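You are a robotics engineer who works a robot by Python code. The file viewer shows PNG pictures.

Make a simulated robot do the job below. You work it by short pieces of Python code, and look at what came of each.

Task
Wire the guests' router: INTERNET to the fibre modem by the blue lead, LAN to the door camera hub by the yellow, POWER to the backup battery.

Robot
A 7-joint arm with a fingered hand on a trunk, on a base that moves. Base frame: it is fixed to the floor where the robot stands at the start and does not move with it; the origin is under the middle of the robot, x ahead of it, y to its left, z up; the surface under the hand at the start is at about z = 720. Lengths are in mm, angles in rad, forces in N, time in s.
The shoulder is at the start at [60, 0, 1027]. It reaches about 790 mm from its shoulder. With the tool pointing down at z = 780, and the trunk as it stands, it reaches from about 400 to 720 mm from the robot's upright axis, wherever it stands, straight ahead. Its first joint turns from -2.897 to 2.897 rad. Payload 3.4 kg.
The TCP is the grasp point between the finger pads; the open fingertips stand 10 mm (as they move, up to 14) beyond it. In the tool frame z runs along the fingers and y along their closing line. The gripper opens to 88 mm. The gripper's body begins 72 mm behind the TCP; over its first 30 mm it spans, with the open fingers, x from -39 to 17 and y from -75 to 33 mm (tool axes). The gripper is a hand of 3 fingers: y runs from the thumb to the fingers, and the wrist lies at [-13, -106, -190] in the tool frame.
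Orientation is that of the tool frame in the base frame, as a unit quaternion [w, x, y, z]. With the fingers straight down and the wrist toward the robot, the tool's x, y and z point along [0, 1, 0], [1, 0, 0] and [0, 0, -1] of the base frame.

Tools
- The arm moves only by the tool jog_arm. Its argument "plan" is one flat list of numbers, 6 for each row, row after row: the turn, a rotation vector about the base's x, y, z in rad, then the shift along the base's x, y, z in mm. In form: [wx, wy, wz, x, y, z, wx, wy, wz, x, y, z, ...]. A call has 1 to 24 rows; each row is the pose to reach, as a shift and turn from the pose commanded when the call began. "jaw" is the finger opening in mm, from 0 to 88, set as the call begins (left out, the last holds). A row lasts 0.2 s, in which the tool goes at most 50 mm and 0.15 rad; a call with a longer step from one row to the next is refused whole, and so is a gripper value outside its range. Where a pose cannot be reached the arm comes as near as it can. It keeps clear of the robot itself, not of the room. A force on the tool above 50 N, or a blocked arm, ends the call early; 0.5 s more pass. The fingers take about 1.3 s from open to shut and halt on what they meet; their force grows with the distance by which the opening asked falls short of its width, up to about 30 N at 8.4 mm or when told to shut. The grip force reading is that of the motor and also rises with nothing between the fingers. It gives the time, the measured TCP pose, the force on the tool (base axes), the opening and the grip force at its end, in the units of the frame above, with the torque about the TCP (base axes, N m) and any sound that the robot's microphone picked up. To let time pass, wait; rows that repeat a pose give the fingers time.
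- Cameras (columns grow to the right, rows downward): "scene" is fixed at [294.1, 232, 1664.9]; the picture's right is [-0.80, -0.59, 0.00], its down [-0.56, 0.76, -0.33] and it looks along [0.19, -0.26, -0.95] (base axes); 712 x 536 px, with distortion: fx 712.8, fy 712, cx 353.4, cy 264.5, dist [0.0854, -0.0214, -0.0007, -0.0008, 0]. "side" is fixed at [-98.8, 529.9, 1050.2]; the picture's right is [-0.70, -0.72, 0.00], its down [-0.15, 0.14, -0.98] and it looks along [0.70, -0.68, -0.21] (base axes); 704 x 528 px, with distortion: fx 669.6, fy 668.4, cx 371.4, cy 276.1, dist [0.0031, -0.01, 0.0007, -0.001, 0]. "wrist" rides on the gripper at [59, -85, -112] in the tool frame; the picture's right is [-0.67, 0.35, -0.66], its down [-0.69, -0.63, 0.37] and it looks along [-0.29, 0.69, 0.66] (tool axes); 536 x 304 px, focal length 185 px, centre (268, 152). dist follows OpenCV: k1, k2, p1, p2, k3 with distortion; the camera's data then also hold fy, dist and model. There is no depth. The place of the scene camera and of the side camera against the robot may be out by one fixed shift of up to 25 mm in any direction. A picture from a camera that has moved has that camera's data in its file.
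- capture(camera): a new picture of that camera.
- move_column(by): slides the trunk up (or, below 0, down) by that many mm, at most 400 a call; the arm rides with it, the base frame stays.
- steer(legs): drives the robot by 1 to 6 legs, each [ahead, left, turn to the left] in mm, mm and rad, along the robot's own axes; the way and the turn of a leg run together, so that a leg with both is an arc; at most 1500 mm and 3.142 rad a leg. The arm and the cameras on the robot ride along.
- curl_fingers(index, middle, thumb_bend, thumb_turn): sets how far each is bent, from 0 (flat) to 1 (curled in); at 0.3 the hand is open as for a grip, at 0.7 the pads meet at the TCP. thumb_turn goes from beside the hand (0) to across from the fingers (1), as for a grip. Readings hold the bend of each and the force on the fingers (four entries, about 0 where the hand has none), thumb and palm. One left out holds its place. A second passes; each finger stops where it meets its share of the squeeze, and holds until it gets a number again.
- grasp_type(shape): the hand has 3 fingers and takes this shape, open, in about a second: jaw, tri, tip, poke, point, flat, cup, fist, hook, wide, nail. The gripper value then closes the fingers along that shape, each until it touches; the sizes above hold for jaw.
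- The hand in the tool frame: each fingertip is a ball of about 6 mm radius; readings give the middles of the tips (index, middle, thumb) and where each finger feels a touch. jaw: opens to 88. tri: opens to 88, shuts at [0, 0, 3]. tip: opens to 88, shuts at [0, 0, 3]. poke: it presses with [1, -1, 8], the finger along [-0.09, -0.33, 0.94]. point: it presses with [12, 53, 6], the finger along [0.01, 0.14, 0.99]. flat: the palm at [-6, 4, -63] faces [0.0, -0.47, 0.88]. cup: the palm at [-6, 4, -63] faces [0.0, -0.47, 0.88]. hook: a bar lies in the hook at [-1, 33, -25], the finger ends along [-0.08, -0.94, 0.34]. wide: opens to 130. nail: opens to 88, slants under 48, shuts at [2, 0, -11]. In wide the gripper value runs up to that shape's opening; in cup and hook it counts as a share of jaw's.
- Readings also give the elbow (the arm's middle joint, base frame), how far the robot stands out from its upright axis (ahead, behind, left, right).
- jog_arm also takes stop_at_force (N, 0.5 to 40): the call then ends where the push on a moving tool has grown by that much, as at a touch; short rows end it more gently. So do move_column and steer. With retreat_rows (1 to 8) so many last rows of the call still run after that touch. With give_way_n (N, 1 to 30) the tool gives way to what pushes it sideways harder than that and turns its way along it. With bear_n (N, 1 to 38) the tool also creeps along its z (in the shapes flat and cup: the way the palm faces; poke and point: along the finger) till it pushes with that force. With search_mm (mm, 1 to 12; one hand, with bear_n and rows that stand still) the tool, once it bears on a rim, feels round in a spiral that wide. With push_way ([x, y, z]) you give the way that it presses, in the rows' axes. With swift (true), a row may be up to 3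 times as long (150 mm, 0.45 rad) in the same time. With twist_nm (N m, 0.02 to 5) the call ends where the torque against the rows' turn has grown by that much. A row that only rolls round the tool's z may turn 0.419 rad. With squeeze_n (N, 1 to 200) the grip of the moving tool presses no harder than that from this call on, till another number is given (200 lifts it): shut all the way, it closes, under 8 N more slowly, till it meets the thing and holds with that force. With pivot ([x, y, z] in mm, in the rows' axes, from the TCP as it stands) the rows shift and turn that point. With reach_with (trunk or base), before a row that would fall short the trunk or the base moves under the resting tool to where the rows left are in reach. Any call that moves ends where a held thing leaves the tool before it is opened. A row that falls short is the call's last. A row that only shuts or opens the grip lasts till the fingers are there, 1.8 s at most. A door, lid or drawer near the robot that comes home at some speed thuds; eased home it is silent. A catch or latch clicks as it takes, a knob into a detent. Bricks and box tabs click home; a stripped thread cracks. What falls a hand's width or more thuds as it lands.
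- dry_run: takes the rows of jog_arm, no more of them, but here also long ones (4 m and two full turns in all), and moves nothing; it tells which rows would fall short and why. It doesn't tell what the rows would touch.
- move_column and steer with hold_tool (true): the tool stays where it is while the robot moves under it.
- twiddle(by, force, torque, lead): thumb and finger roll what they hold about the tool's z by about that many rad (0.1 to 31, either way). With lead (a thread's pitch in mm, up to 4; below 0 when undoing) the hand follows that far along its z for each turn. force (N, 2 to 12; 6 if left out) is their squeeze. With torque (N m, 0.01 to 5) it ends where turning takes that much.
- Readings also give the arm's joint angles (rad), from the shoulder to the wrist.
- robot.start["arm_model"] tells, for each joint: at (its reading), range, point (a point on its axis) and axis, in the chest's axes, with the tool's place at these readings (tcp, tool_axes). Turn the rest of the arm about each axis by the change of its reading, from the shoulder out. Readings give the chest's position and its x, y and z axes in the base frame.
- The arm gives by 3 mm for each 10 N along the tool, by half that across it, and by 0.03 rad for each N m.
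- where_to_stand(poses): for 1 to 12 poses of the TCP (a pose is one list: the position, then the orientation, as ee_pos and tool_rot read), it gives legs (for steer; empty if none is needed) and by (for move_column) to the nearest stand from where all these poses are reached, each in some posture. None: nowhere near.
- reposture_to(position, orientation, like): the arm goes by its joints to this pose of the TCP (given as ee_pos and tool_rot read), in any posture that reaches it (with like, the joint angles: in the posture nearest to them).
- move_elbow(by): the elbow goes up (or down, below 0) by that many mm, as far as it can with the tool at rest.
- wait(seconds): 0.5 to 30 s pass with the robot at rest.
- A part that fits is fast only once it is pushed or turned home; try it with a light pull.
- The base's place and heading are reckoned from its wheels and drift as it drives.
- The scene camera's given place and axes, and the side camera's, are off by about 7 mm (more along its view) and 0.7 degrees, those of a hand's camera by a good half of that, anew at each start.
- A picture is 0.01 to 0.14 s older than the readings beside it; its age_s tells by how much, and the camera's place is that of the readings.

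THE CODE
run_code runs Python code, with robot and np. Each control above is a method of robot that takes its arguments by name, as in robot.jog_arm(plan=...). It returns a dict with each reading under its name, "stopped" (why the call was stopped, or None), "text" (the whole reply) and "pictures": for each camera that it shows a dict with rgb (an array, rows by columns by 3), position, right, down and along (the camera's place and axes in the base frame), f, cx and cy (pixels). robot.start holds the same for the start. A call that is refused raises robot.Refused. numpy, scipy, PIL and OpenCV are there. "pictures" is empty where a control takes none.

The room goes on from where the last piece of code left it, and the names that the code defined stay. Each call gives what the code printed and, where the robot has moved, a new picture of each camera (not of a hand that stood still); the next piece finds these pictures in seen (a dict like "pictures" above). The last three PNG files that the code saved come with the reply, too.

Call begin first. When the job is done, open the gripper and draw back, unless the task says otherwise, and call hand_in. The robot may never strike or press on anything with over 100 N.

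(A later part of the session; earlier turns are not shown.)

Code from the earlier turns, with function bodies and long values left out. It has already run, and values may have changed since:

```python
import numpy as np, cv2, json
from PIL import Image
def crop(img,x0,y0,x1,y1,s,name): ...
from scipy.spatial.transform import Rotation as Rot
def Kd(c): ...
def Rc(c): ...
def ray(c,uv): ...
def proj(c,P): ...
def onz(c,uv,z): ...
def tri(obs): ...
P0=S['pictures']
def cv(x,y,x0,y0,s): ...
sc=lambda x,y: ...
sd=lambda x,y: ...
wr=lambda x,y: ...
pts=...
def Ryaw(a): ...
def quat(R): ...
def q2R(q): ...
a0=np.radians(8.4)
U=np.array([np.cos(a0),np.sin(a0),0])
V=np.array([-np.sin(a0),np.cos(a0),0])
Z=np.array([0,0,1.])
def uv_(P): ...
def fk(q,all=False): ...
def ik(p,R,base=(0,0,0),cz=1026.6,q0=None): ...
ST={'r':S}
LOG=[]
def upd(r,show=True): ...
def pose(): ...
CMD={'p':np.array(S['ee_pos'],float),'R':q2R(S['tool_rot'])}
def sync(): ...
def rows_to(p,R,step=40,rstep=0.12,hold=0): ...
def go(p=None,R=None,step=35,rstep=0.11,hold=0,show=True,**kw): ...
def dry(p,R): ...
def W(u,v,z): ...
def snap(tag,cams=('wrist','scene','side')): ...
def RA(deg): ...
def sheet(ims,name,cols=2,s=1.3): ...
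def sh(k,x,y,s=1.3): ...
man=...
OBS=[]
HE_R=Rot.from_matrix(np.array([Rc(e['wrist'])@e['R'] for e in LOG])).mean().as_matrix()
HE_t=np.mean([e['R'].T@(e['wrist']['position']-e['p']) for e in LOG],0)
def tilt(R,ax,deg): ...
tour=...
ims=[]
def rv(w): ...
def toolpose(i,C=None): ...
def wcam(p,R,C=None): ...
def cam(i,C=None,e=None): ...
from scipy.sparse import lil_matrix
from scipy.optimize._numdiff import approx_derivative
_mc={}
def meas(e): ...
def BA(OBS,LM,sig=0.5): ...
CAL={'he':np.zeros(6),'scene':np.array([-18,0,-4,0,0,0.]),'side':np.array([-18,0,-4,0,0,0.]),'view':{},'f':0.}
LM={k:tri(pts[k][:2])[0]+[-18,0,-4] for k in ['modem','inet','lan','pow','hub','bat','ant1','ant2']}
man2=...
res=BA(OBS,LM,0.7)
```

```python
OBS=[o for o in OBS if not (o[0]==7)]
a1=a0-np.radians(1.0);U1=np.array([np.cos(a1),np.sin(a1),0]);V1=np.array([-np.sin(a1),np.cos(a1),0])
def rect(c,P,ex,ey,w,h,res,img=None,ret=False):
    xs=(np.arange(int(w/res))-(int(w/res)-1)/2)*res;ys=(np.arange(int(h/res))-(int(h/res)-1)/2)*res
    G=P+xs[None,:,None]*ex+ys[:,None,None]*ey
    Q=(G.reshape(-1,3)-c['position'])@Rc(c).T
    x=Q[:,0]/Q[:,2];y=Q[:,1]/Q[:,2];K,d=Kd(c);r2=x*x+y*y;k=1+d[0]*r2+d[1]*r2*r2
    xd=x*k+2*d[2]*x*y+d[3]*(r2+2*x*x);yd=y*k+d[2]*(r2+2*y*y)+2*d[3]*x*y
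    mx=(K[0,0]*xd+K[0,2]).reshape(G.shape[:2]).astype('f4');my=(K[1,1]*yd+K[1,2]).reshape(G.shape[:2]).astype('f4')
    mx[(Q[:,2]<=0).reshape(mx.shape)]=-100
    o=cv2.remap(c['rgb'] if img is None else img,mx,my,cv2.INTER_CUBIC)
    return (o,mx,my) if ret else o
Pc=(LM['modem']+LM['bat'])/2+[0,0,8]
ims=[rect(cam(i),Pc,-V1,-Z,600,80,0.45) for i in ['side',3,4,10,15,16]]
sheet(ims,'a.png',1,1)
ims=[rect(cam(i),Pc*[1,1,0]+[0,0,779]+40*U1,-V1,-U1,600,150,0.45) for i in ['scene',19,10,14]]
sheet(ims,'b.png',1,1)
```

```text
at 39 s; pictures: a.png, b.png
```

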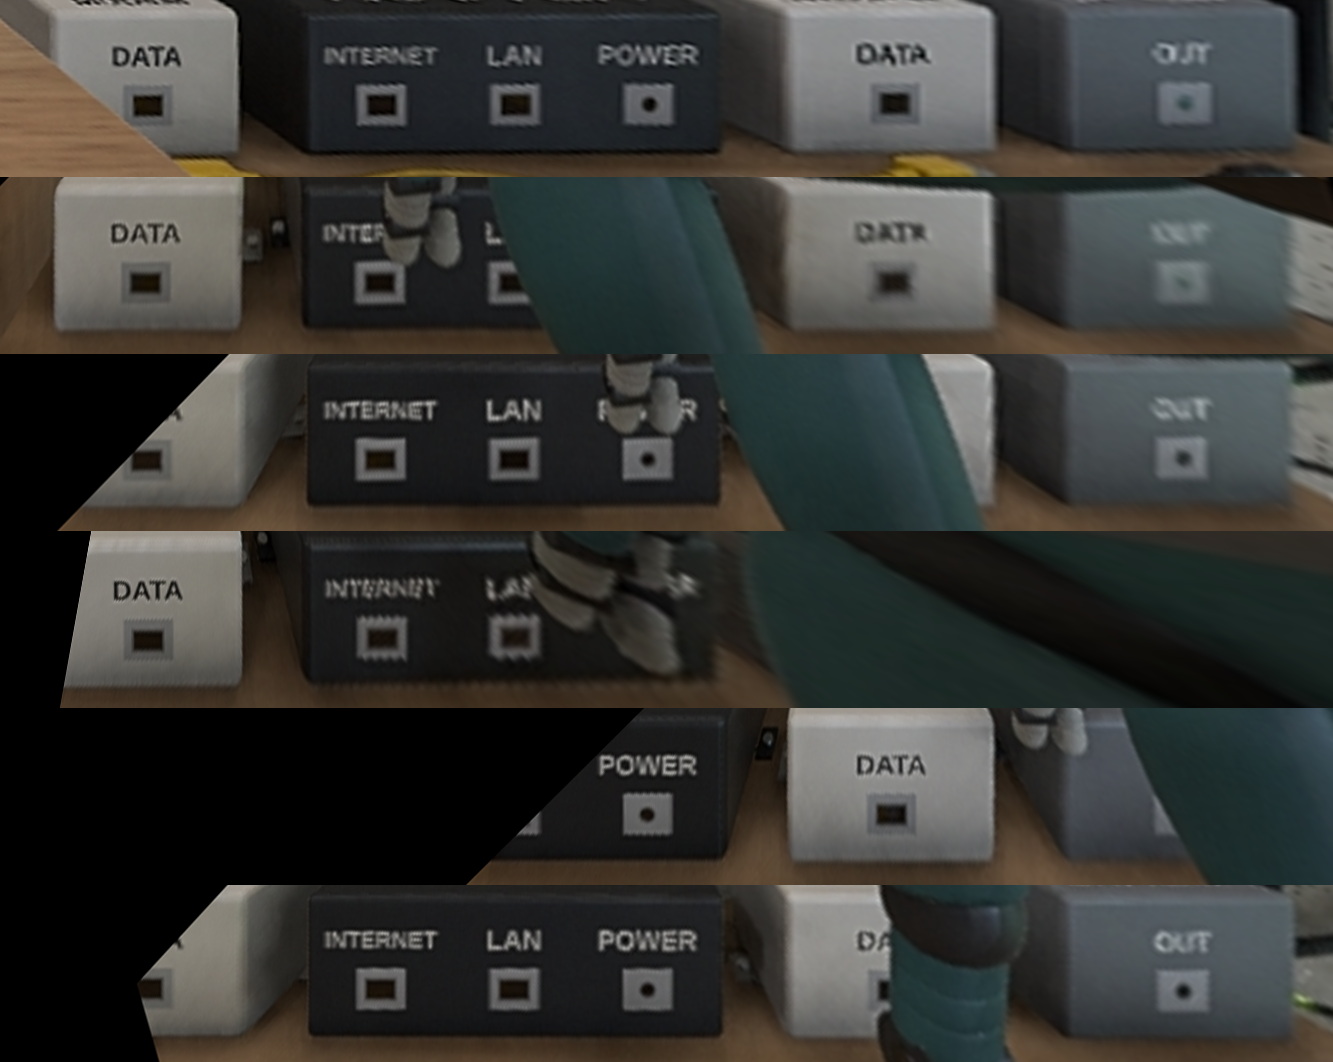

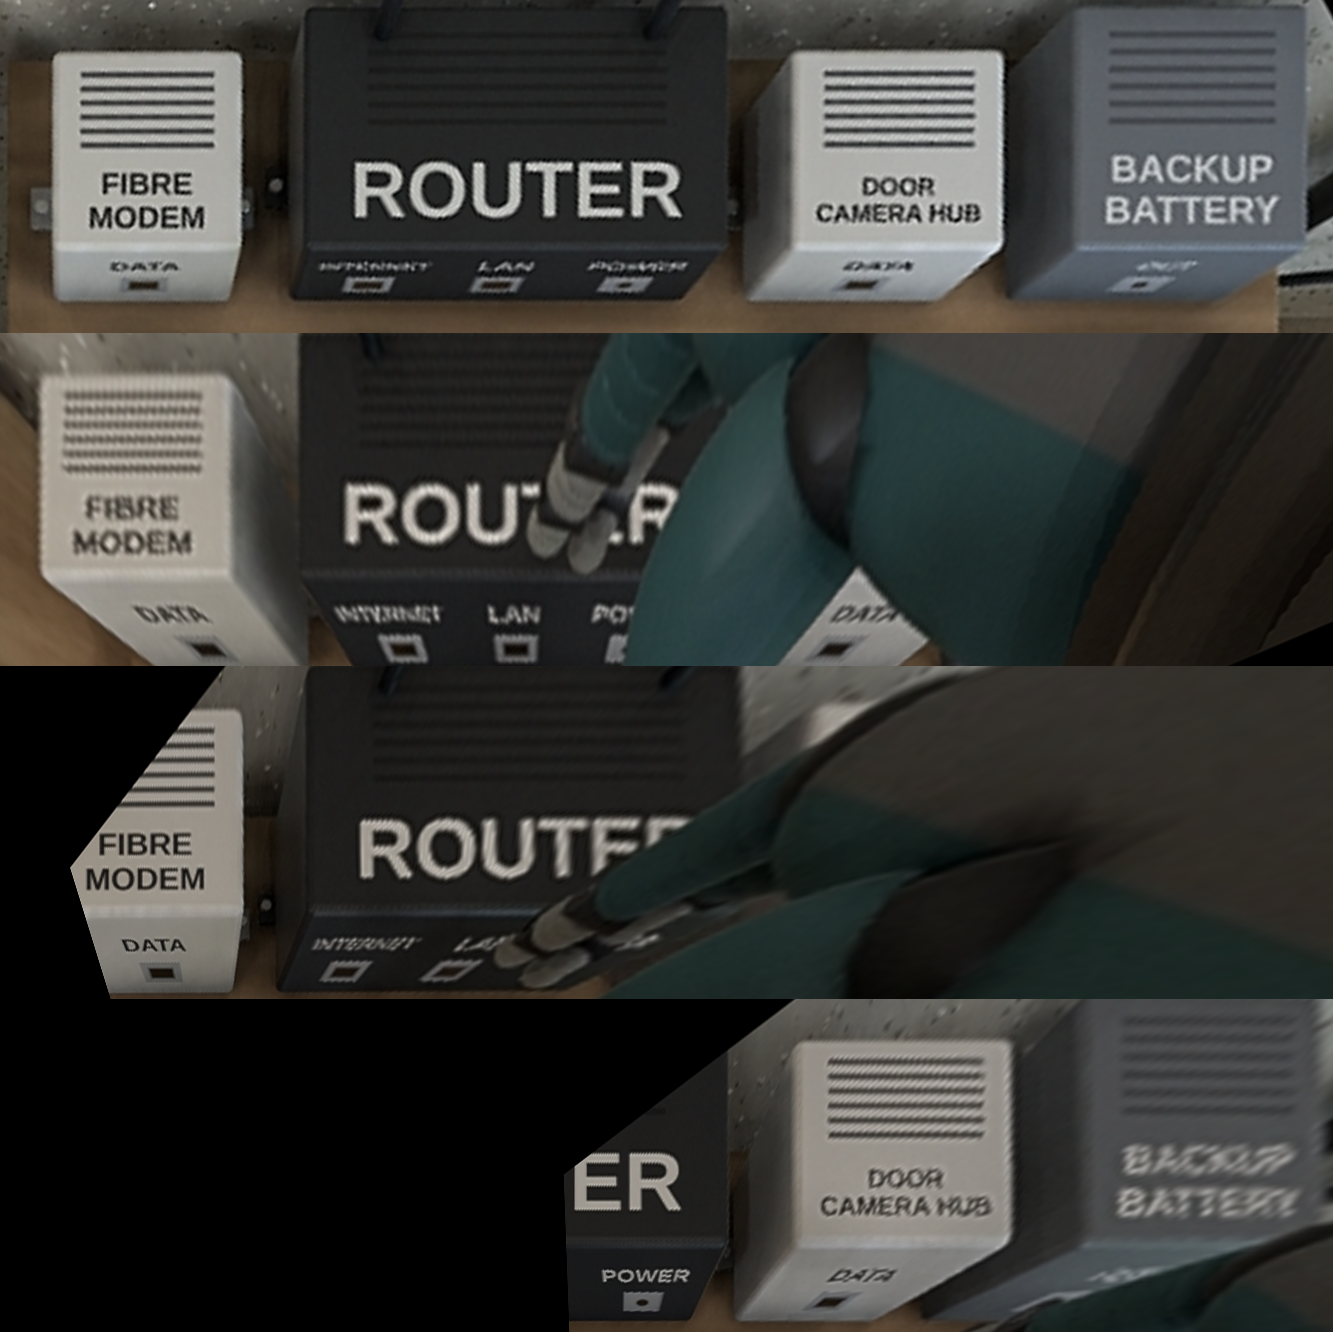

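```python
# hand mask in wrist images (open hand)
HM=np.zeros((304,536),np.uint8)
cv2.fillPoly(HM,[np.array([(215,270),(217,240),(243,218),(272,198),(285,178),(300,165),(280,168),(266,150),(272,136),(300,124),(330,111),(380,118),(420,145),(452,166),(490,146),(536,134),(536,304),(420,304),(385,262),(354,212),(300,240),(262,262),(232,272)])],1)
# landmarks: name -> (plane axes, size)
PL={}
Pf=Pc.copy()
def front(px,py): return Pc-V1*(px-666)*.45-Z*(py-88)*.45
def top(px,py): return Pc*[1,1,0]+[0,0,784]+40*U1-V1*(px-666)*.45-U1*(py-166)*.45
for k in ['modem','inet','lan','pow','hub','bat']:
    PL[k]=(-V1,-Z,30,27); LM['t'+k]=LM[k]+[0,0,22];PL['t'+k]=(-V1,-Z,40,18)
for k,(px,py) in dict(m1=(146,200),r1=(400,190),r2=(520,190),r3=(630,190),h1=(898,200),b1=(1190,190)).items():
    LM[k]=top(px,py);PL[k]=(-V1,-U1,52,34)
# find the wall distance
def gray(a): return cv2.cvtColor(a,cv2.COLOR_RGB2GRAY).astype('f4')
def hp(a,s): return a-cv2.GaussianBlur(a,(0,0),s)
best=[]
for d in np.arange(80,160,2):
    P=LM['lan']+d*U1+[0,0,150]+40*V1
    a=hp(gray(rect(cam(16),P,-V1,-Z,80,60,1)),5);b=hp(gray(rect(cam(3),P,-V1,-Z,80,60,1)),5)
    best.append((np.corrcoef(a.ravel(),b.ravel())[0,1],d))
print(sorted(best)[-3:]);dw=max(best)[1]
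for j,vv in enumerate([200,120,0,-130,-220,-300]):
    for l,zz in enumerate([110,190,270]):
        k=f'w{j}{l}';LM[k]=LM['lan']+dw*U1+vv*V1+[0,0,zz];PL[k]=(-V1,-Z,50,50)
def patch(c,k,iswrist,m=0,res=0.5,mask=None):
    ex,ey,w,h=PL[k];o,mx,my=rect(c,LM[k],ex,ey,w+2*m,h+2*m,res,ret=True)
    H_,W_=c['rgb'].shape[:2]
    if mx.min()<1 or my.min()<1 or mx.max()>W_-2 or my.max()>H_-2: return None
    if iswrist and (HM if mask is None else mask)[my.astype(int),mx.astype(int)].any(): return None
    n=np.cross(ey,ex);d=c['position']-LM[k];ca=abs(n@d)/np.linalg.norm(d)
    if ca<0.3: return None
    J=np.array([proj(c,LM[k]+ex)-proj(c,LM[k]),proj(c,LM[k]+ey)-proj(c,LM[k])])
    return gray(o),np.linalg.svd(J)[1].min()
def match(ref,big,res=0.5):
    cc=cv2.matchTemplate(big,ref,cv2.TM_CCOEFF_NORMED);y,x=np.unravel_index(cc.argmax(),cc.shape)
    if x in(0,cc.shape[1]-1) or y in (0,cc.shape[0]-1): return 0,0,0
    sx=(cc[y,x-1]-cc[y,x+1])/(2*(cc[y,x-1]-2*cc[y,x]+cc[y,x+1]));sy=(cc[y-1,x]-cc[y+1,x])/(2*(cc[y-1,x]-2*cc[y,x]+cc[y+1,x]))
    return (x+sx-(cc.shape[1]-1)/2)*res,(y+sy-(cc.shape[0]-1)/2)*res,cc[y,x]
REF={}
def observe(views,m=4):
    O=[];cs={v:cam(v) for v in views}
    for k in PL:
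        ps={v:patch(cs[v],k,not isinstance(v,str),m) for v in views};ps={v:p for v,p in ps.items() if p is not None}
        if len(ps)<3: continue
        mm=int(m/0.5);G={v:cv2.GaussianBlur(p[0],(0,0),1.5) for v,p in ps.items()}
        if k[0]=='w': G={v:hp(g,10) for v,g in G.items()}
        best=None
        for rv_ in sorted(ps,key=lambda v:-ps[v][1])[:3]:
            ref=G[rv_][mm:-mm,mm:-mm];ms={v:match(ref,G[v]) for v in ps}
            sc_=sum(x[2]>0.7 for x in ms.values())+ps[rv_][1]
            if best is None or sc_>best[0]: best=(sc_,ref,ms)
        good={v:x for v,x in best[2].items() if x[2]>(0.6 if k[0]=='w' else 0.75)}
        if len(good)<3: continue
        REF[k]=best[1]
        for v,x in good.items(): O.append((v,k,proj(cs[v],LM[k]+x[0]*PL[k][0]+x[1]*PL[k][1])))
    return O
views=list(range(3,20))+[2,'scene','side']
for it in range(2):
    O=observe(views,5 if it==0 else 3);res=BA(O,LM,0.2)
print(len({o[1] for o in O}))
for k in PL:
    if k[0]!='w':print(k,np.array([LM[k]@U1,LM[k]@V1,LM[k][2]]),sum(o[1]==k for o in O))
for v in views[:-2]: print(v,CAL['view'].get(v),sum(o[0]==v for o in O))
```

```text
[(np.float64(0.21278072746665522), np.int64(132)), (np.float64(0.25849168878700607), np.int64(98)), (np.float64(0.27673650598151195), np.int64(100))]
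n 129 med res 0.03944381523725733 he [ 0.19  1.65  0.51  2.13 -4.1  -2.74] +- [0.55 0.47 0.89 1.7  1.95 1.65] f 0.34453572376227165 
scene [-12.83  -8.34 -18.97   0.56   1.24  -8.79] side [-17.03  -6.53  -9.47  -5.6   -3.01   1.54]
n 130 med res 0.03835859152789706 he [ 0.17  1.66  0.51  2.08 -4.04 -2.7 ] +- [0.55 0.47 0.89 1.7  1.95 1.65] f 0.33216636714731307 
scene [-12.63  -8.16 -19.     0.5    0.97  -8.71] side [-16.41  -6.34 -10.01  -5.97  -3.52   1.31]
17
modem [646.01 154.74 743.26] 8
tmodem [646.33 154.7  766.73] 8
inet [646.6   49.88 743.2 ] 13
tinet [646.7   50.68 766.16] 12
lan [646.7  -10.04 743.83] 10
tlan [646.83 -10.   765.83] 10
pow [646.92 -69.84 744.39] 9
tpow [647.   -69.85 766.34] 8
hub [ 647.08 -180.98  744.2 ] 6
thub [ 647.28 -181.24  766.07] 5
bat [ 647.49 -311.88  743.1 ] 6
tbat [ 647.95 -312.29  764.73] 5
m1 [670.35 155.13 786.06] 6
r1 [675.21  40.94 785.93] 9
r2 [675.29 -12.83 785.85] 6
r3 [675.25 -62.23 785.78] 4
h1 [ 671.12 -182.3   785.49] 5
b1 [ 676.56 -313.87  784.  ] 0
3 [-0.15 -0.73 -0.37 -0.76  0.4  -0.75] 5
4 [-0.58  0.31 -0.53  0.79  0.9   0.73] 7
5 [-0.02 -0.04  0.3   0.79 -0.35  0.08] 11
6 [ 0.02  0.14  0.3   0.84 -0.24  0.04] 3
7 [-0.02  0.03  0.01  0.02 -0.    0.03] 0
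8 None 0
9 [ 0.01  0.01 -0.04  0.3   0.02 -0.44] 5
10 [ 0.09  0.14  0.28  1.34 -0.14 -1.23] 5
11 [-0.44  0.04  0.11 -0.03  0.08 -1.98] 10
12 [ 0.33 -0.27 -0.15  0.24  0.31 -0.3 ] 4
13 [-0.27 -0.02 -0.16 -0.1   0.34  0.02] 2
14 [ 0.33  0.2   0.18  0.27 -0.1  -0.29] 5
15 [ 0.26 -0.1   0.46  0.32 -0.42  0.1 ] 4
16 [ 0.72 -0.56 -0.33 -1.45 -0.37  0.18] 11
17 [-0.43  0.79  0.04  0.78  0.25  0.93] 6
18 [-0.34  0.31  0.08 -1.15 -0.01 -0.09] 8
19 [ 0.15 -0.45  0.02 -0.71 -0.18  0.29] 8
2 [ 0.34  0.21 -0.15  0.34 -0.19  1.48] 7
at 39 s; pictures: none, as the robot has not moved
```

```python
a0=a1+0.003;U=np.array([np.cos(a0),np.sin(a0),0]);V=np.array([-np.sin(a0),np.cos(a0),0])
for k in ['modem','inet','lan','pow','hub','bat']: print(k,uv_(LM[k]))
from PIL import ImageDraw
def topview(c,u,v,z,w,h,res,grid=10,lab=True):
    o=rect(c,W(u,v,z),-V,-U,w,h,res);im=Image.fromarray(o);d=ImageDraw.Draw(im,'RGBA');H_,W_=o.shape[:2]
    for g in np.arange(np.ceil((v-w/2)/grid)*grid,v+w/2,grid):
        x=(v-g)/res+(W_-1)/2;d.line([x,0,x,H_],fill=(255,255,255,50));d.text((x+1,0),'%d'%g,fill=(255,255,0,255))
    for g in np.arange(np.ceil((u-h/2)/grid)*grid,u+h/2,grid):
        y=(u-g)/res+(H_-1)/2;d.line([0,y,W_,y],fill=(255,255,255,50));d.text((0,y+1),'%d'%g,fill=(0,255,255,255))
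    return np.array(im)
Image.fromarray(topview(cam('scene'),560,-80,728,700,460,0.55,50)).save('a.png')
sheet([topview(cam(i),615,140,735,80,50,0.125) for i in ['scene',10,11,4,18,3]],'b.png',2,1)
sheet([topview(cam(i),572,45,728,80,50,0.125) for i in ['scene',10,11,12,18,8]],'c.png',2,1)
```

```text
modem [646.47 152.81 743.26]
inet [646.75  47.94 743.2 ]
lan [646.67 -11.98 743.83]
pow [646.71 -71.78 744.39]
hub [ 646.53 -182.93  744.2 ]
bat [ 646.55 -313.82  743.1 ]
at 39 s; pictures: a.png, b.png, c.png
```

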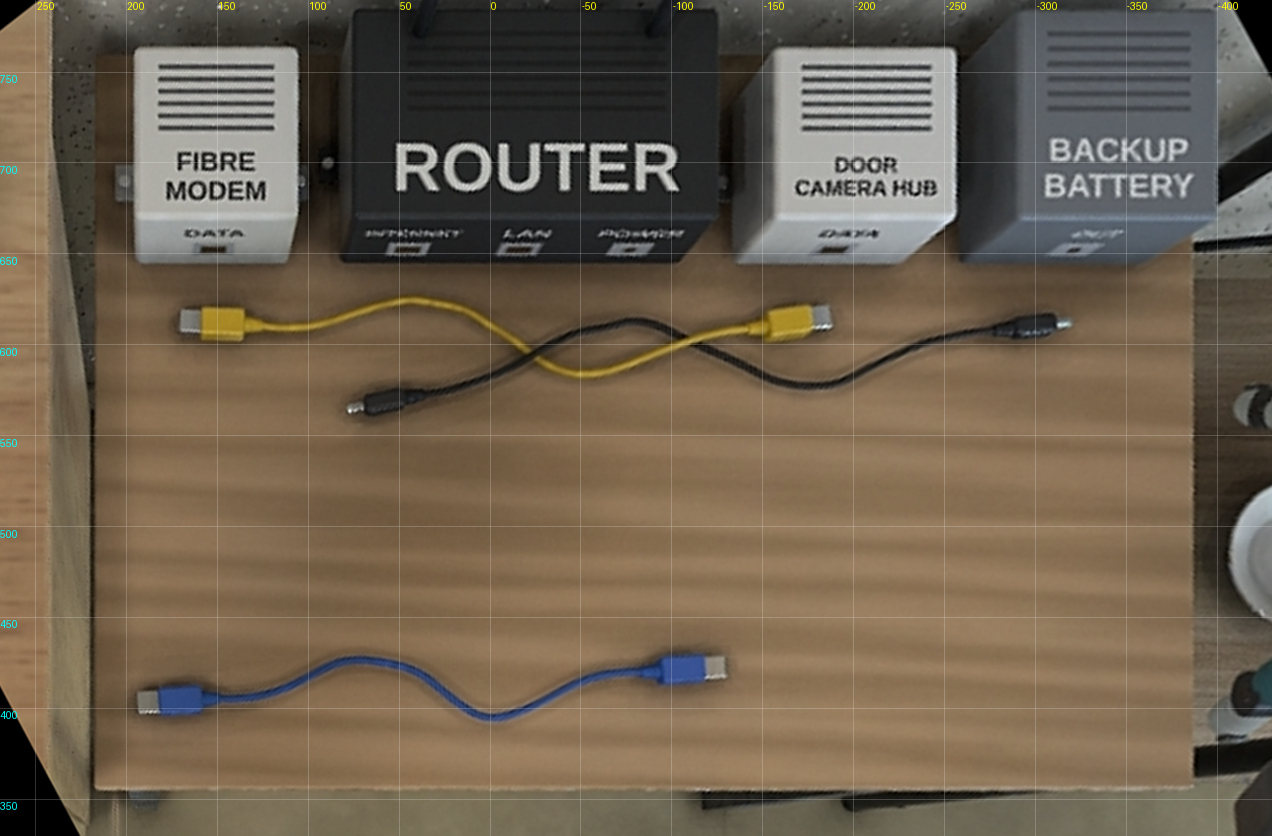

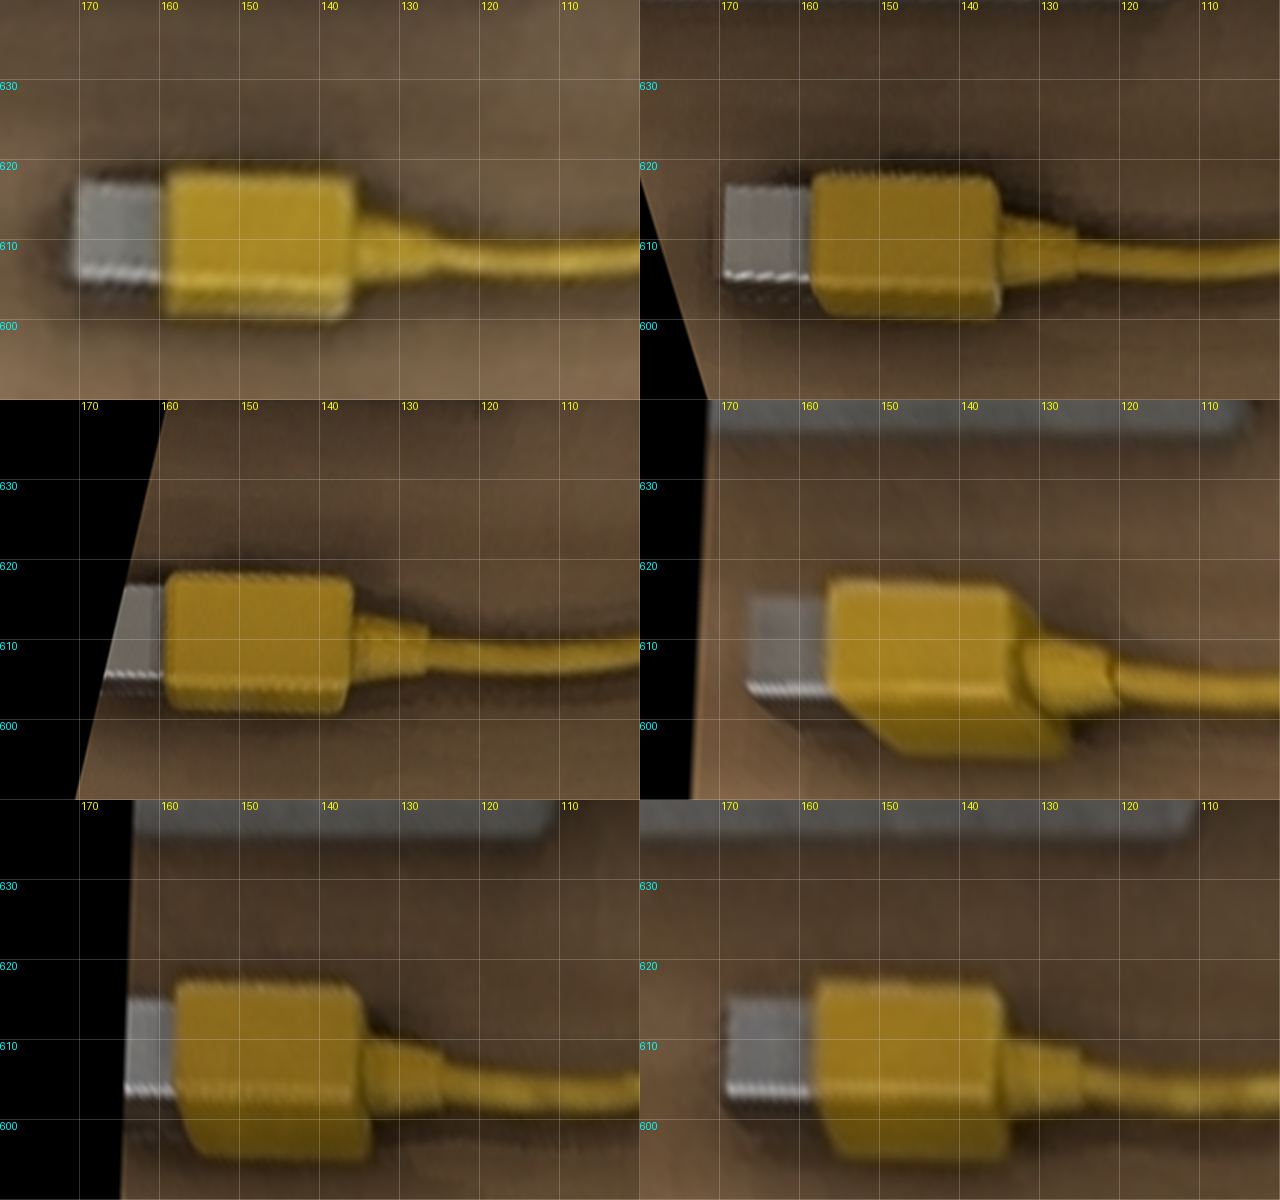

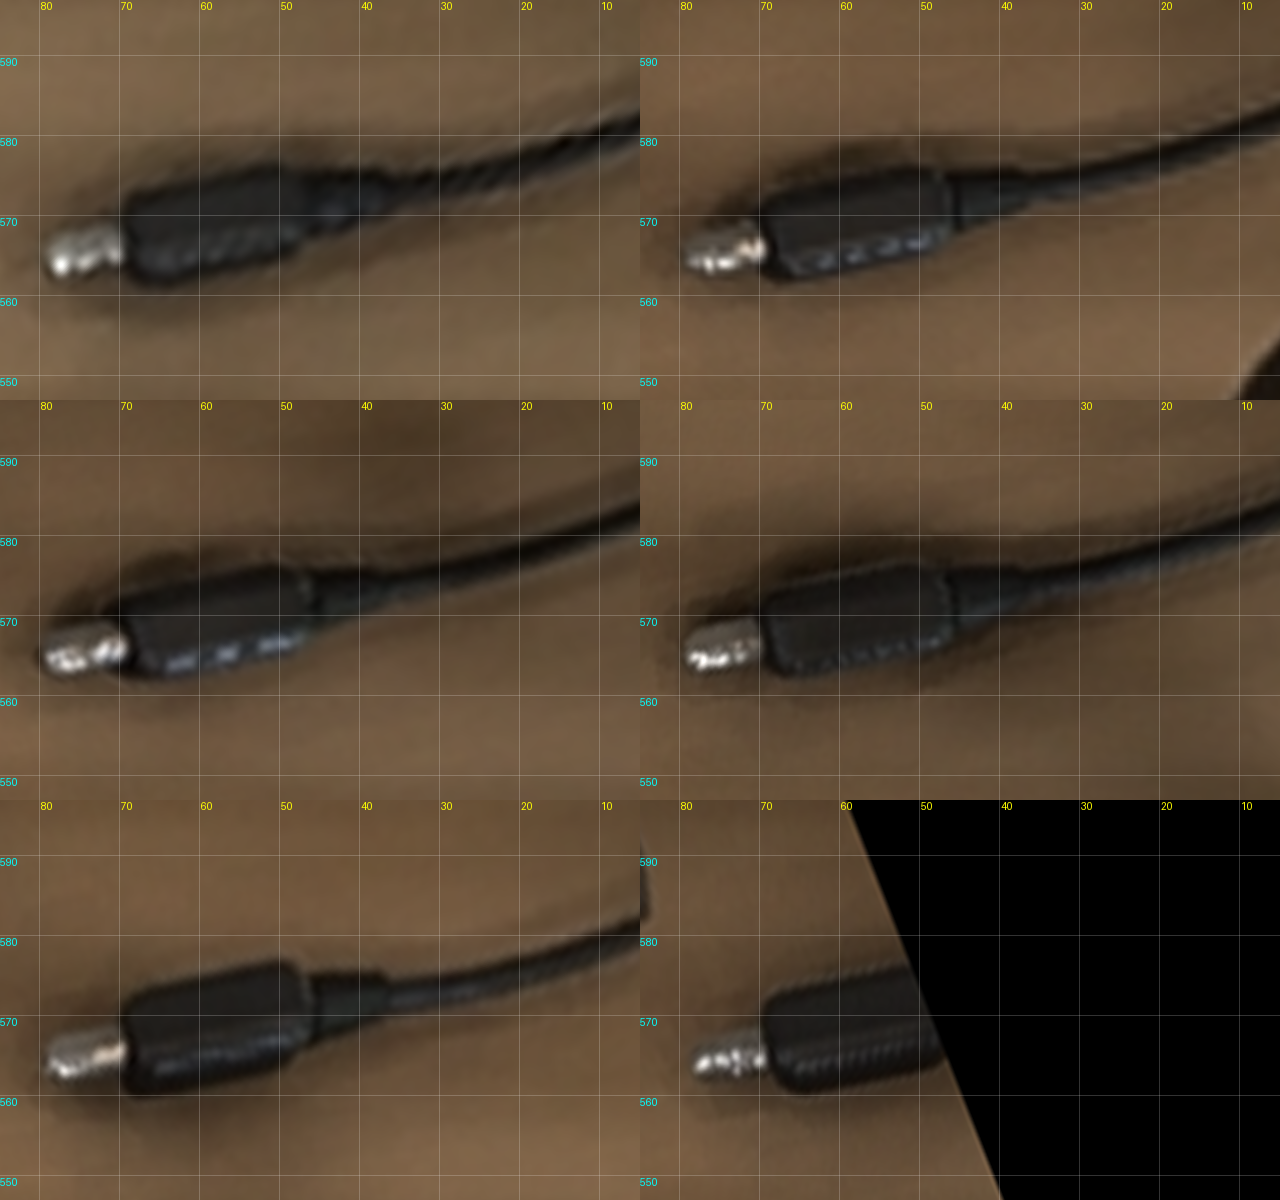

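```python
def jaw(w,n=1,**kw):
    r=robot.jog_arm(plan=[0.]*6*n,jaw=float(w),**kw);upd(r,False);return r
go(W(520,0,840),RA(-20))
ims=[]
for w in [50,36,28,22,15,10,0]:
    r=jaw(w,3);print(w,r['grip_width'],r['fingertips'],r['bend'],r['gripper_force'])
    if w in(28,15):
        e=snap('jaw%d'%w);ims.append(e['wrist']['rgb'])
        c=cam('side',e=e);x,y=proj(c,e['p']).astype(int);crop(c['rgb'],x-70,y-110,x+70,y+30,6,'b.png')
jaw(30,3)
sheet([i[100:260,170:400] for i in ims],'a.png',2,3)
# lamp
c7,c8=cam(7),cam(8)
print('lamp top',*[uv_(x) if len(x)==3 else x for x in tri([(c8,(427,20)),(c7,sh(4,535,808))])])
for z in (800,850,900,950): print(z,uv_(onz(cam('scene'),(45,483),z)),uv_(onz(cam('scene'),(103,520),z)))
print('cabinet corner',uv_(tri([(cam(9),sh(0,356,62)),(cam(19),sh(3,911,434)),(cam(2),(238,65))])[0]))
```

```text
t 40.2 pos [513.9  67.8 841. ] F [0.2 0.4 0.9] M [ 0.03 -0.01  0.01] w 87.8 gf 0.0 stop: None
50 49.3 [[4.8, 29.7, 3.3], [-8.5, 31.0, 2.8], [0.0, -31.2, 3.2]] [0.48, 0.48, 0.48, 1.0] 0.1
36 35.6 [[4.1, 22.7, 3.2], [-9.7, 24.0, 4.3], [-0.8, -24.5, 2.5]] [0.54, 0.53, 0.53, 1.0] 0.0
28 28.1 [[5.5, 19.6, 3.2], [-9.0, 20.4, 2.5], [-0.3, -19.3, 2.4]] [0.58, 0.58, 0.59, 1.0] 0.0
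22 22.6 [[5.0, 15.7, 3.0], [-9.1, 16.4, 2.6], [0.0, -17.3, 1.3]] [0.61, 0.61, 0.59, 1.0] 0.1
15 14.7 [[4.5, 13.1, 2.9], [-9.4, 13.4, 2.6], [0.4, -13.8, 1.6]] [0.64, 0.63, 0.63, 1.0] 0.0
10 10.4 [[4.6, 9.9, 4.0], [-9.2, 11.3, 3.4], [0.2, -7.9, 1.1]] [0.67, 0.66, 0.66, 1.0] 0.0
0 0.1 [[5.2, 0.4, 1.7], [-8.9, -0.2, 1.6], [-1.6, 1.9, 0.2]] [0.72, 0.72, 0.75, 1.0] 30.0
lamp top [595.15 444.12 944.58] [0.02 0.02]
800 [629.66 320.19 800.  ] [550.54 322.27 800.  ]
850 [610.67 312.19 850.  ] [536.23 314.14 850.  ]
900 [591.69 304.19 900.  ] [521.93 306.01 900.  ]
950 [572.71 296.19 950.  ] [507.62 297.89 950.  ]
cabinet corner [764.76 238.18 798.35]
at 51 s; pictures: scene, wrist, side, b.png, a.png
```

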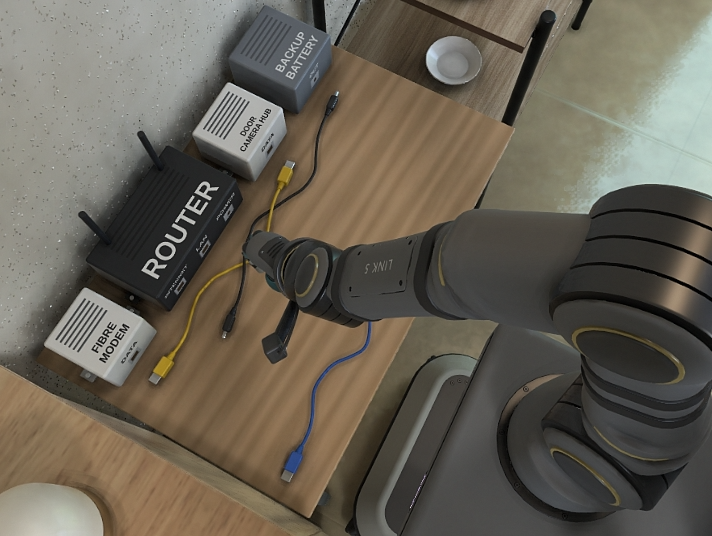

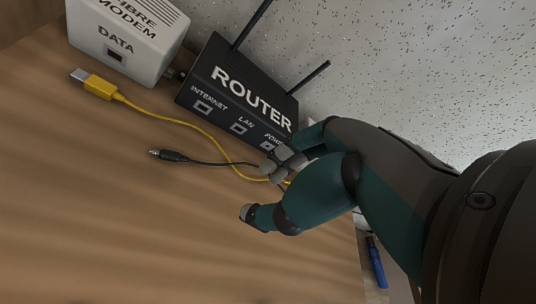

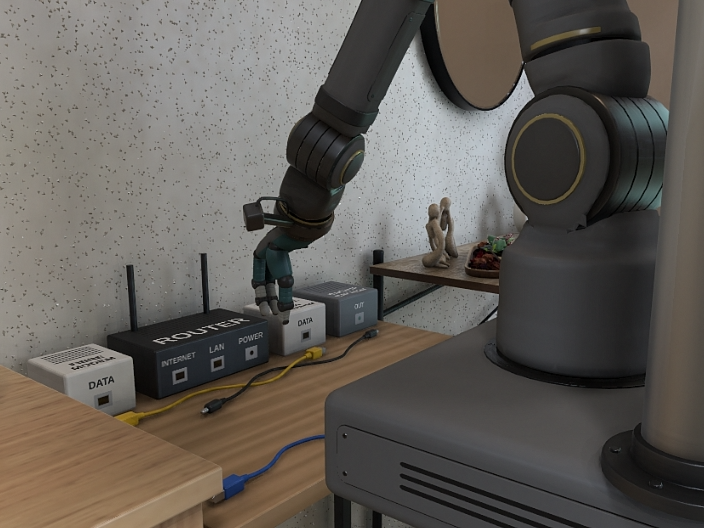

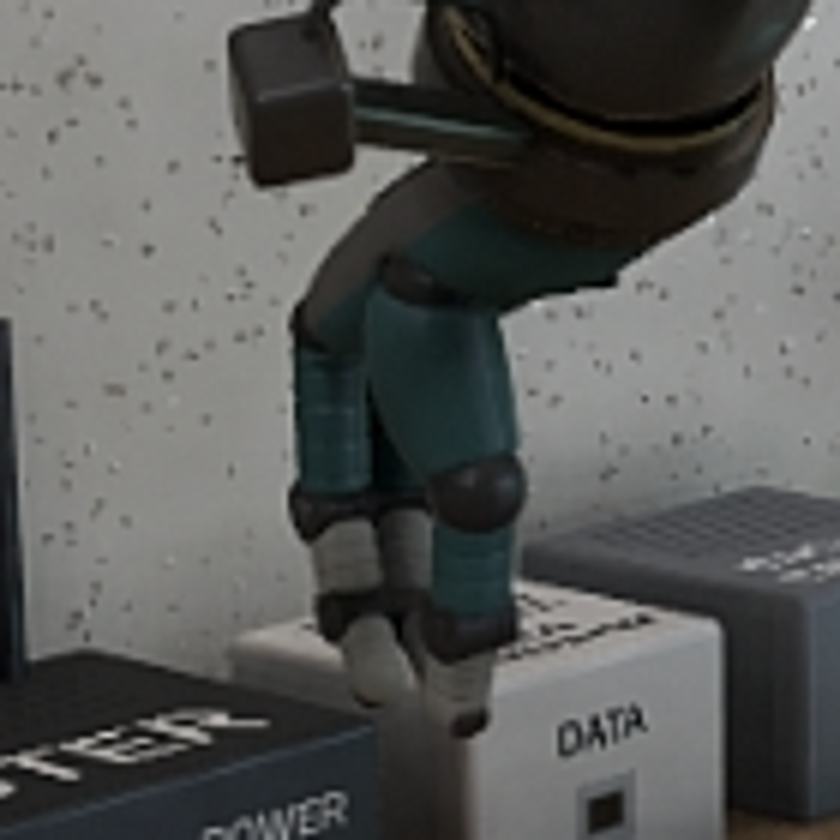

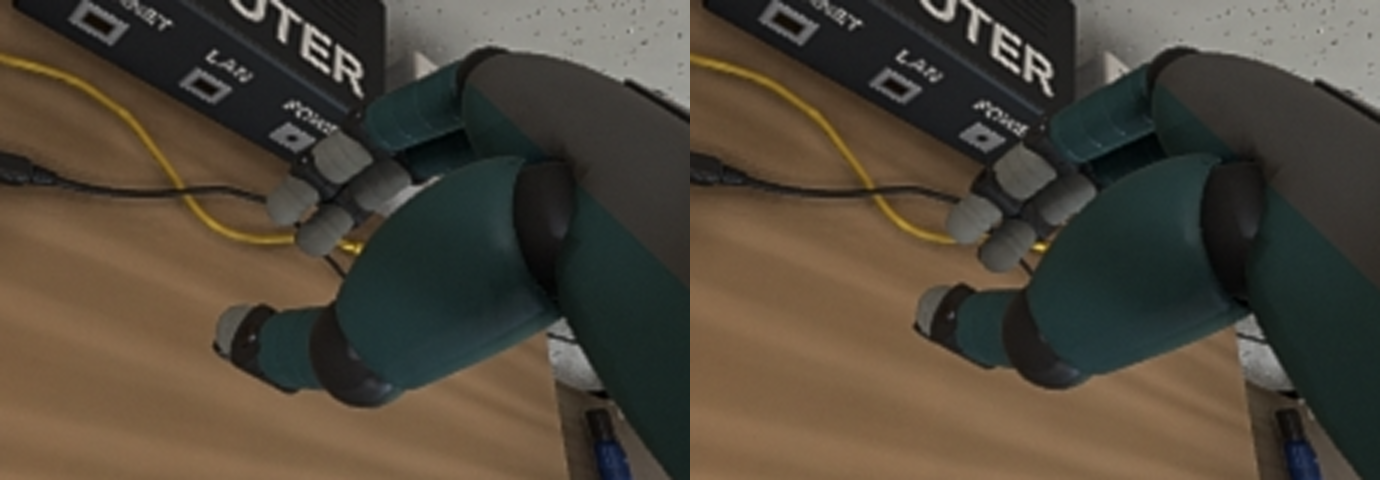

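```python
cs_=cam('side');p=W(500,60,930);d=p-cs_['position'];ang=np.degrees(np.arctan2(d@V,d@U));print(ang)
go(p,RA(ang));jaw(15,3);e=snap('sil')
def toolview(c,p,R,ctr,ex,ey,w,h,res,grid=10):
    ex=np.array(ex,float);ey=np.array(ey,float);ctr=np.array(ctr,float)
    o=rect(c,p+R@ctr,R@ex,R@ey,w,h,res);im=Image.fromarray(o);d=ImageDraw.Draw(im,'RGBA');H_,W_=o.shape[:2]
    a=ctr@ex;b=ctr@ey
    for g in np.arange(np.ceil((a-w/2)/grid)*grid,a+w/2,grid):
        x=(g-a)/res+(W_-1)/2;d.line([x,0,x,H_],fill=(255,255,255,60));d.text((x+1,0),'%d'%(g*ex.sum()),fill=(255,255,0,255))
    for g in np.arange(np.ceil((b-h/2)/grid)*grid,b+h/2,grid):
        y=(g-b)/res+(H_-1)/2;d.line([0,y,W_,y],fill=(255,255,255,60));d.text((0,y+1),'%d'%(g*ey.sum()),fill=(0,255,255,255))
    return np.array(im)
A_=toolview(cam('side',e=e),*meas(e),[0,0,-40],[-1,0,0],[0,0,1],90,130,0.16)
go(p,RA(ang+90));e=snap('sil')
B_=toolview(cam('side',e=e),*meas(e),[0,0,-40],[0,-1,0],[0,0,1],110,130,0.16)
sheet([A_,B_],'a.png',2,1)
jaw(30,3)
```

```text
-41.013315518181955
t 52.3 pos [486.7 126.1 930.1] F [ 0.7  0.1 -0.6] M [ 0.   -0.03  0.04] w 29.6 gf 0.0 stop: None
t 57.1 pos [487.6 125.6 929.6] F [-0.7 -0.6  0.7] M [ 0.01  0.03 -0.02] w 14.1 gf 0.1 stop: None
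at 58 s; pictures: scene, wrist, side, a.png
```

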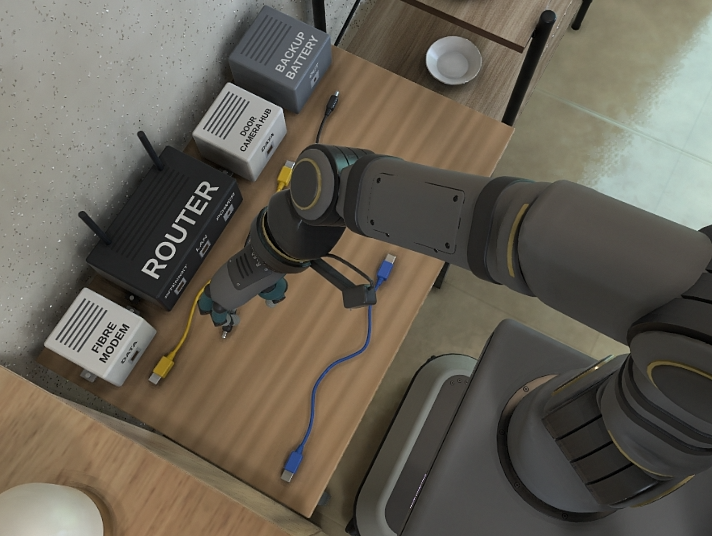

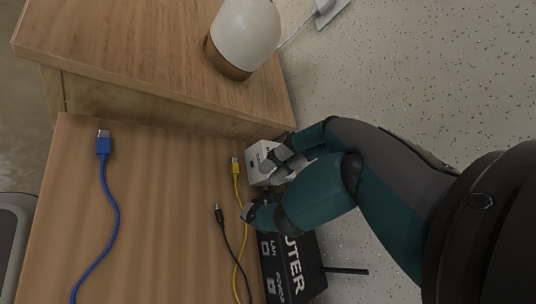

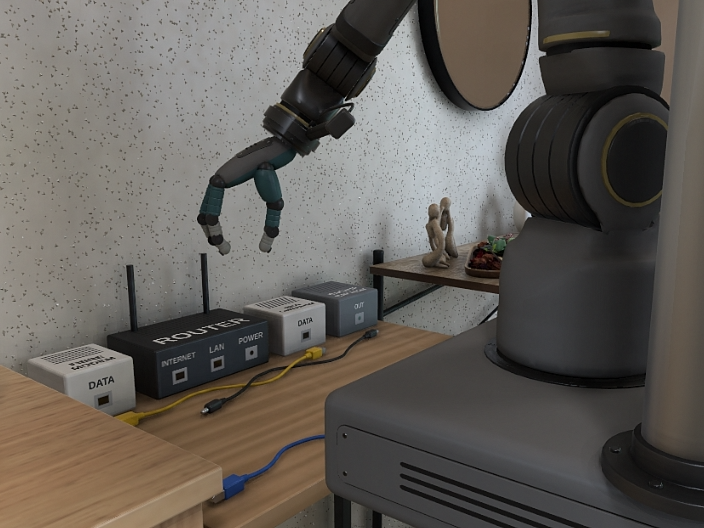

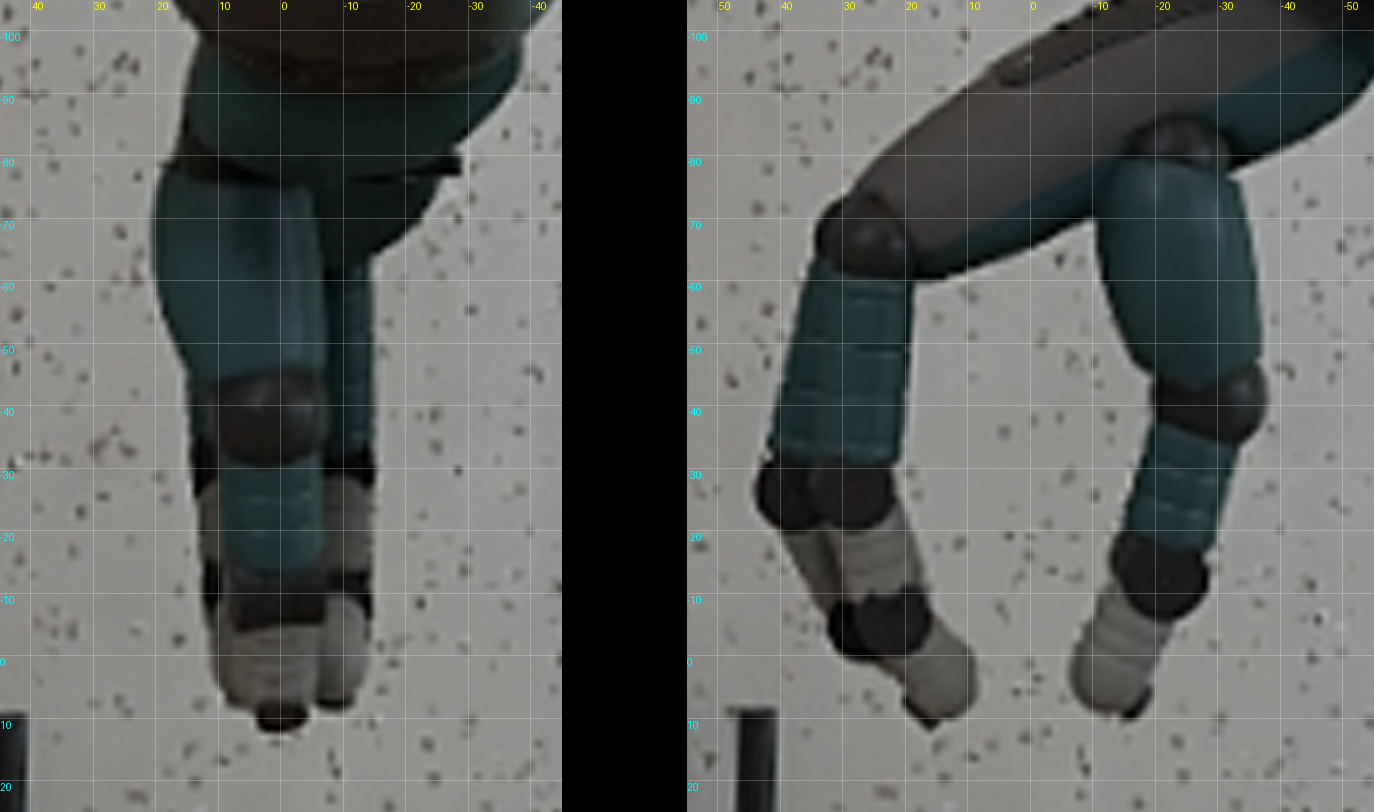

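```python
def here():
    p,R=pose();return uv_(p)
go(W(540,-150,800),RA(0))
go(W(530,-170,745),hold=1)
r=go(W(530,-170,724),step=1.5,stop_at_force=2.5)
print(r['text'][:1000]);print(here())
r=upd(robot.wait(seconds=0.5));print(r['text'][:500])
e=snap('touch');print(uv_(meas(e)[0]))
go(W(530,-170,770))
```

```text
t 60.5 pos [554.  -79.9 800. ] F [0.1 0.1 0.7] M [ 0.   -0.01  0.01] w 28.9 gf 0.2 stop: None
t 61.3 pos [545.4 -99.5 745.7] F [ 0.5 -0.4 -0.1] M [-0.02  0.    0.01] w 28.9 gf 0.0 stop: None
t 64.3 pos [547.3 -97.9 730.9] F [-0.7 -0.3  0.9] M [0.   0.   0.02] w 29.3 gf 0.1 stop: stopped in row 13: the force on the tool changed by as much as was asked; the commanded pose now lies on the row's line, as far along as the tool got
t: 64.3
ee_pos: [547.3, -97.9, 730.9]
tool_rot: [-0.001, 0.657, 0.754, 0.0]
wrist_force: [-0.7, -0.3, 0.9]
moment: [0.0, 0.0, 0.02]
grip_width: 29.3
gripper_force: 0.1
shape: jaw
bend: [0.56, 0.57, 0.57, 1.0]
finger forces: [1.0, 0.1, 0.0, 0.0, 0.1, 0.0]
fingertips: [[4.5, 20.8, 3.0], [-9.4, 20.4, 3.1], [0.1, -20.9, 2.2]]
touch: [[7.5, 22.0, 9.7], -, -]
joint angles: [-0.101, 0.983, -0.798, 2.042, 2.096, 0.874, -2.161]
elbow: [372.0, 71.7, 1150.7]
joints allow a turn about the tool's z of: [6.283, -2.094]
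trunk travel left (down, up): [-500.0, 90.0]
robot x, y, heading: [82.9, 25.1, 0.16]
stands out: [491.0, 274.0, 267.0, 276.0]
chest position: [82.8, 27.3, 1026.3]
chest axes: [[0.9884, 0.1522, 0.0002], [-0.1522, 0.9884, -0.0003], [-0.0003, 0.0003, 1.0]]
stopped in row 13: the force on the tool changed by as much as was asked; the commanded pose now lies on the row's line, as far along as the tool got
[ 529.63 -169.16  730.9 ]
t 64.8 pos [547.6 -98.3 730.9] F [-0.4  0.9  1.4] M [ 0.   -0.01  0.02] w 29.3 gf 0.0 stop: None
t: 64.8
ee_pos: [547.6, -98.3, 730.9]
tool_rot: [-0.001, 0.657, 0.754, 0.0]
wrist_force: [-0.4, 0.9, 1.4]
mean force: [0.18, 0.37, 0.87]
moment: [0.0, -0.01, 0.02]
grip_width: 29.3
gripper_force: 0.0
shape: jaw
bend: [0.56, 0.57, 0.57, 1.0]
finger forces: [0.9, 0.1, 0.0, 0.0, 0.0, 0.1]
fingertips: [[4.5, 20.8, 3.0], [-9.4, 20.4, 3.1], [0.1, -20.9, 2.2]]
touch: [[8.3, 21.8, 9.8], -, -]
joint angles: [-0.099, 0.983, -0.798, 2.04, 2.094, 0.874, -2.159]
elbow: [372.0, 71.7, 1150.7]
trunk travel left
[ 529.35 -170.44  730.36]
t 65.7 pos [ 548.5 -100.8  770.4] F [ 0.7 -0.3  0.4] M [-0.03  0.03  0.03] w 29.1 gf 0.0 stop: None
at 66 s; pictures: scene, wrist, side
```

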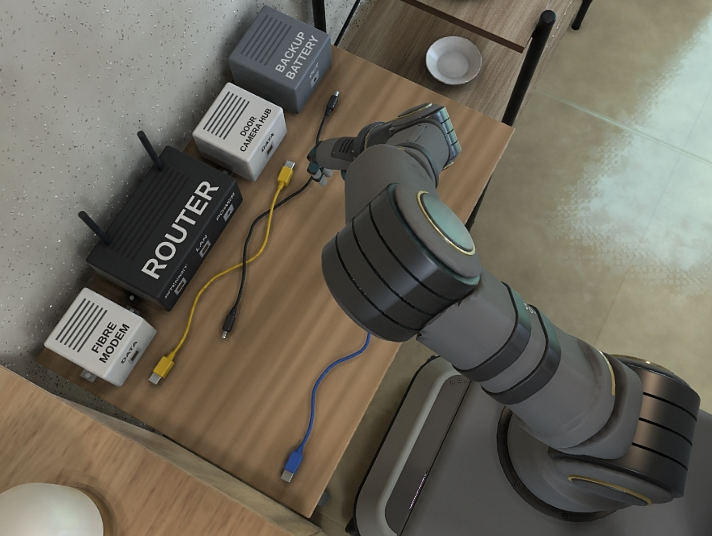

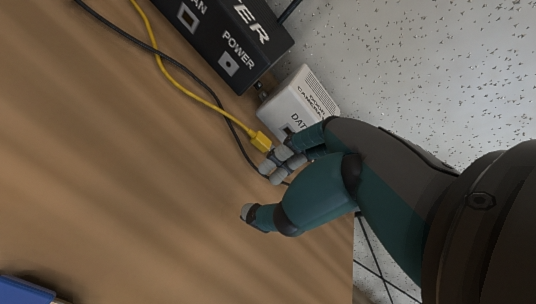

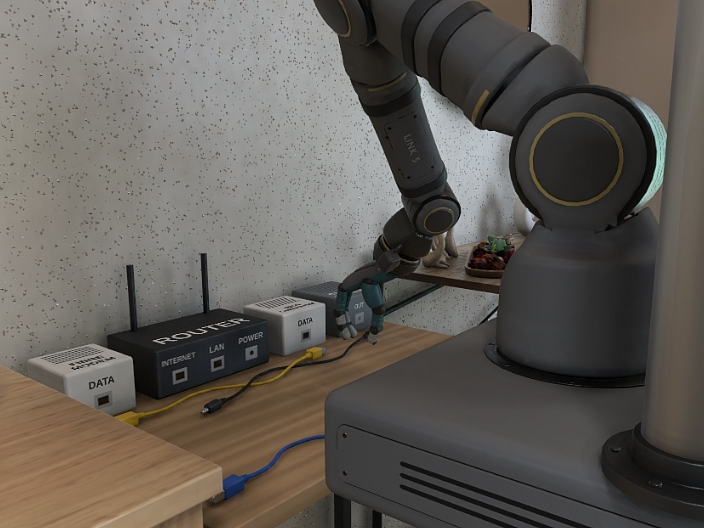

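```python
def basepose():
    r=ST['r'];cp=np.array(r['chest position']);ca=np.array(r['chest axes']);return (cp[0],cp[1],np.arctan2(ca[0,1],ca[0,0])),cp[2]
def IK(p,R,q0=None):
    b,cz=basepose();return ik(p,R,b,cz,ST['r']['joint angles'] if q0 is None else q0)
go(W(540,-170,900))
q,er=IK(W(540,-170,900),RA(0),[.6,.4,.2,2,-.4,.2,0]);print(q,er)
r=upd(robot.reposture_to(position=list(W(540,-170,900)),orientation=quat(RA(0)),like=[float(x) for x in q]));print(r['joint angles']);sync()
jaw(88,3)
go(W(560,-300,800),RA(0),hold=2);e=snap('blkR');i=len(LOG)-1;print(e['q'],e['tips'])
sheet([topview(cam('scene'),610,-300,728,80,50,0.125),topview(cam(i),610,-300,728,80,50,0.125),topview(cam('scene'),610,-165,733,80,50,0.125),topview(cam(15),610,-165,733,80,50,0.125),topview(cam(14),610,-165,733,80,50,0.125),topview(cam(5),610,-300,728,80,50,0.125)],'a.png',2,1)
```

```text
t 67.6 pos [559.2 -96.  897. ] F [-0.3 -0.2  0.8] M [0.05 0.04 0.02] w 29.1 gf 0.0 stop: None
!! off by [ 1.51  1.36 -3.  ] 0.0 
 t: 67.6
ee_pos: [559.2, -96.0, 897.0]
tool_rot: [-0.001, 0.657, 0.754, 0.0]
wrist_force: [-0.3, -0.2, 0.8]
moment: [0.05, 0.04, 0.02]
grip_width: 29.1
gripper_force: 0.0
shape: jaw
bend: [0.56, 0.57, 0.57, 1.0]
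finger forces: [0.1, 0.0, 0.0, 0.0, 0.1, 0.0]
fingertips: [[5.1, 20.8, 3.9], [-9.4, 20.4,
[ 1.6   0.47  1.1   2.06 -0.14  0.31 -0.52] 0.004751709091167686
t 71.4 pos [557.2 -97.6 900.4] F [ 0.2 -0.2  0.2] M [-0.01  0.01  0.01] w 29.1 gf 0.0 stop: None
[1.576, 0.45, 1.072, 2.054, -0.094, 0.314, -0.559]
t 78.6 pos [ 594.  -224.9  799.4] F [-0.4 -0.7  0.4] M [ 0.02 -0.02 -0.01] w 82.3 gf 0.1 stop: None
[ 1.42  0.99  0.8   1.57 -0.27  0.38 -0.78] [[  4.4  45.7   2.8]
 [ -8.2  48.6   4.1]
 [  0.4 -49.8   1. ]]
at 79 s; pictures: scene, wrist, side, a.png
```

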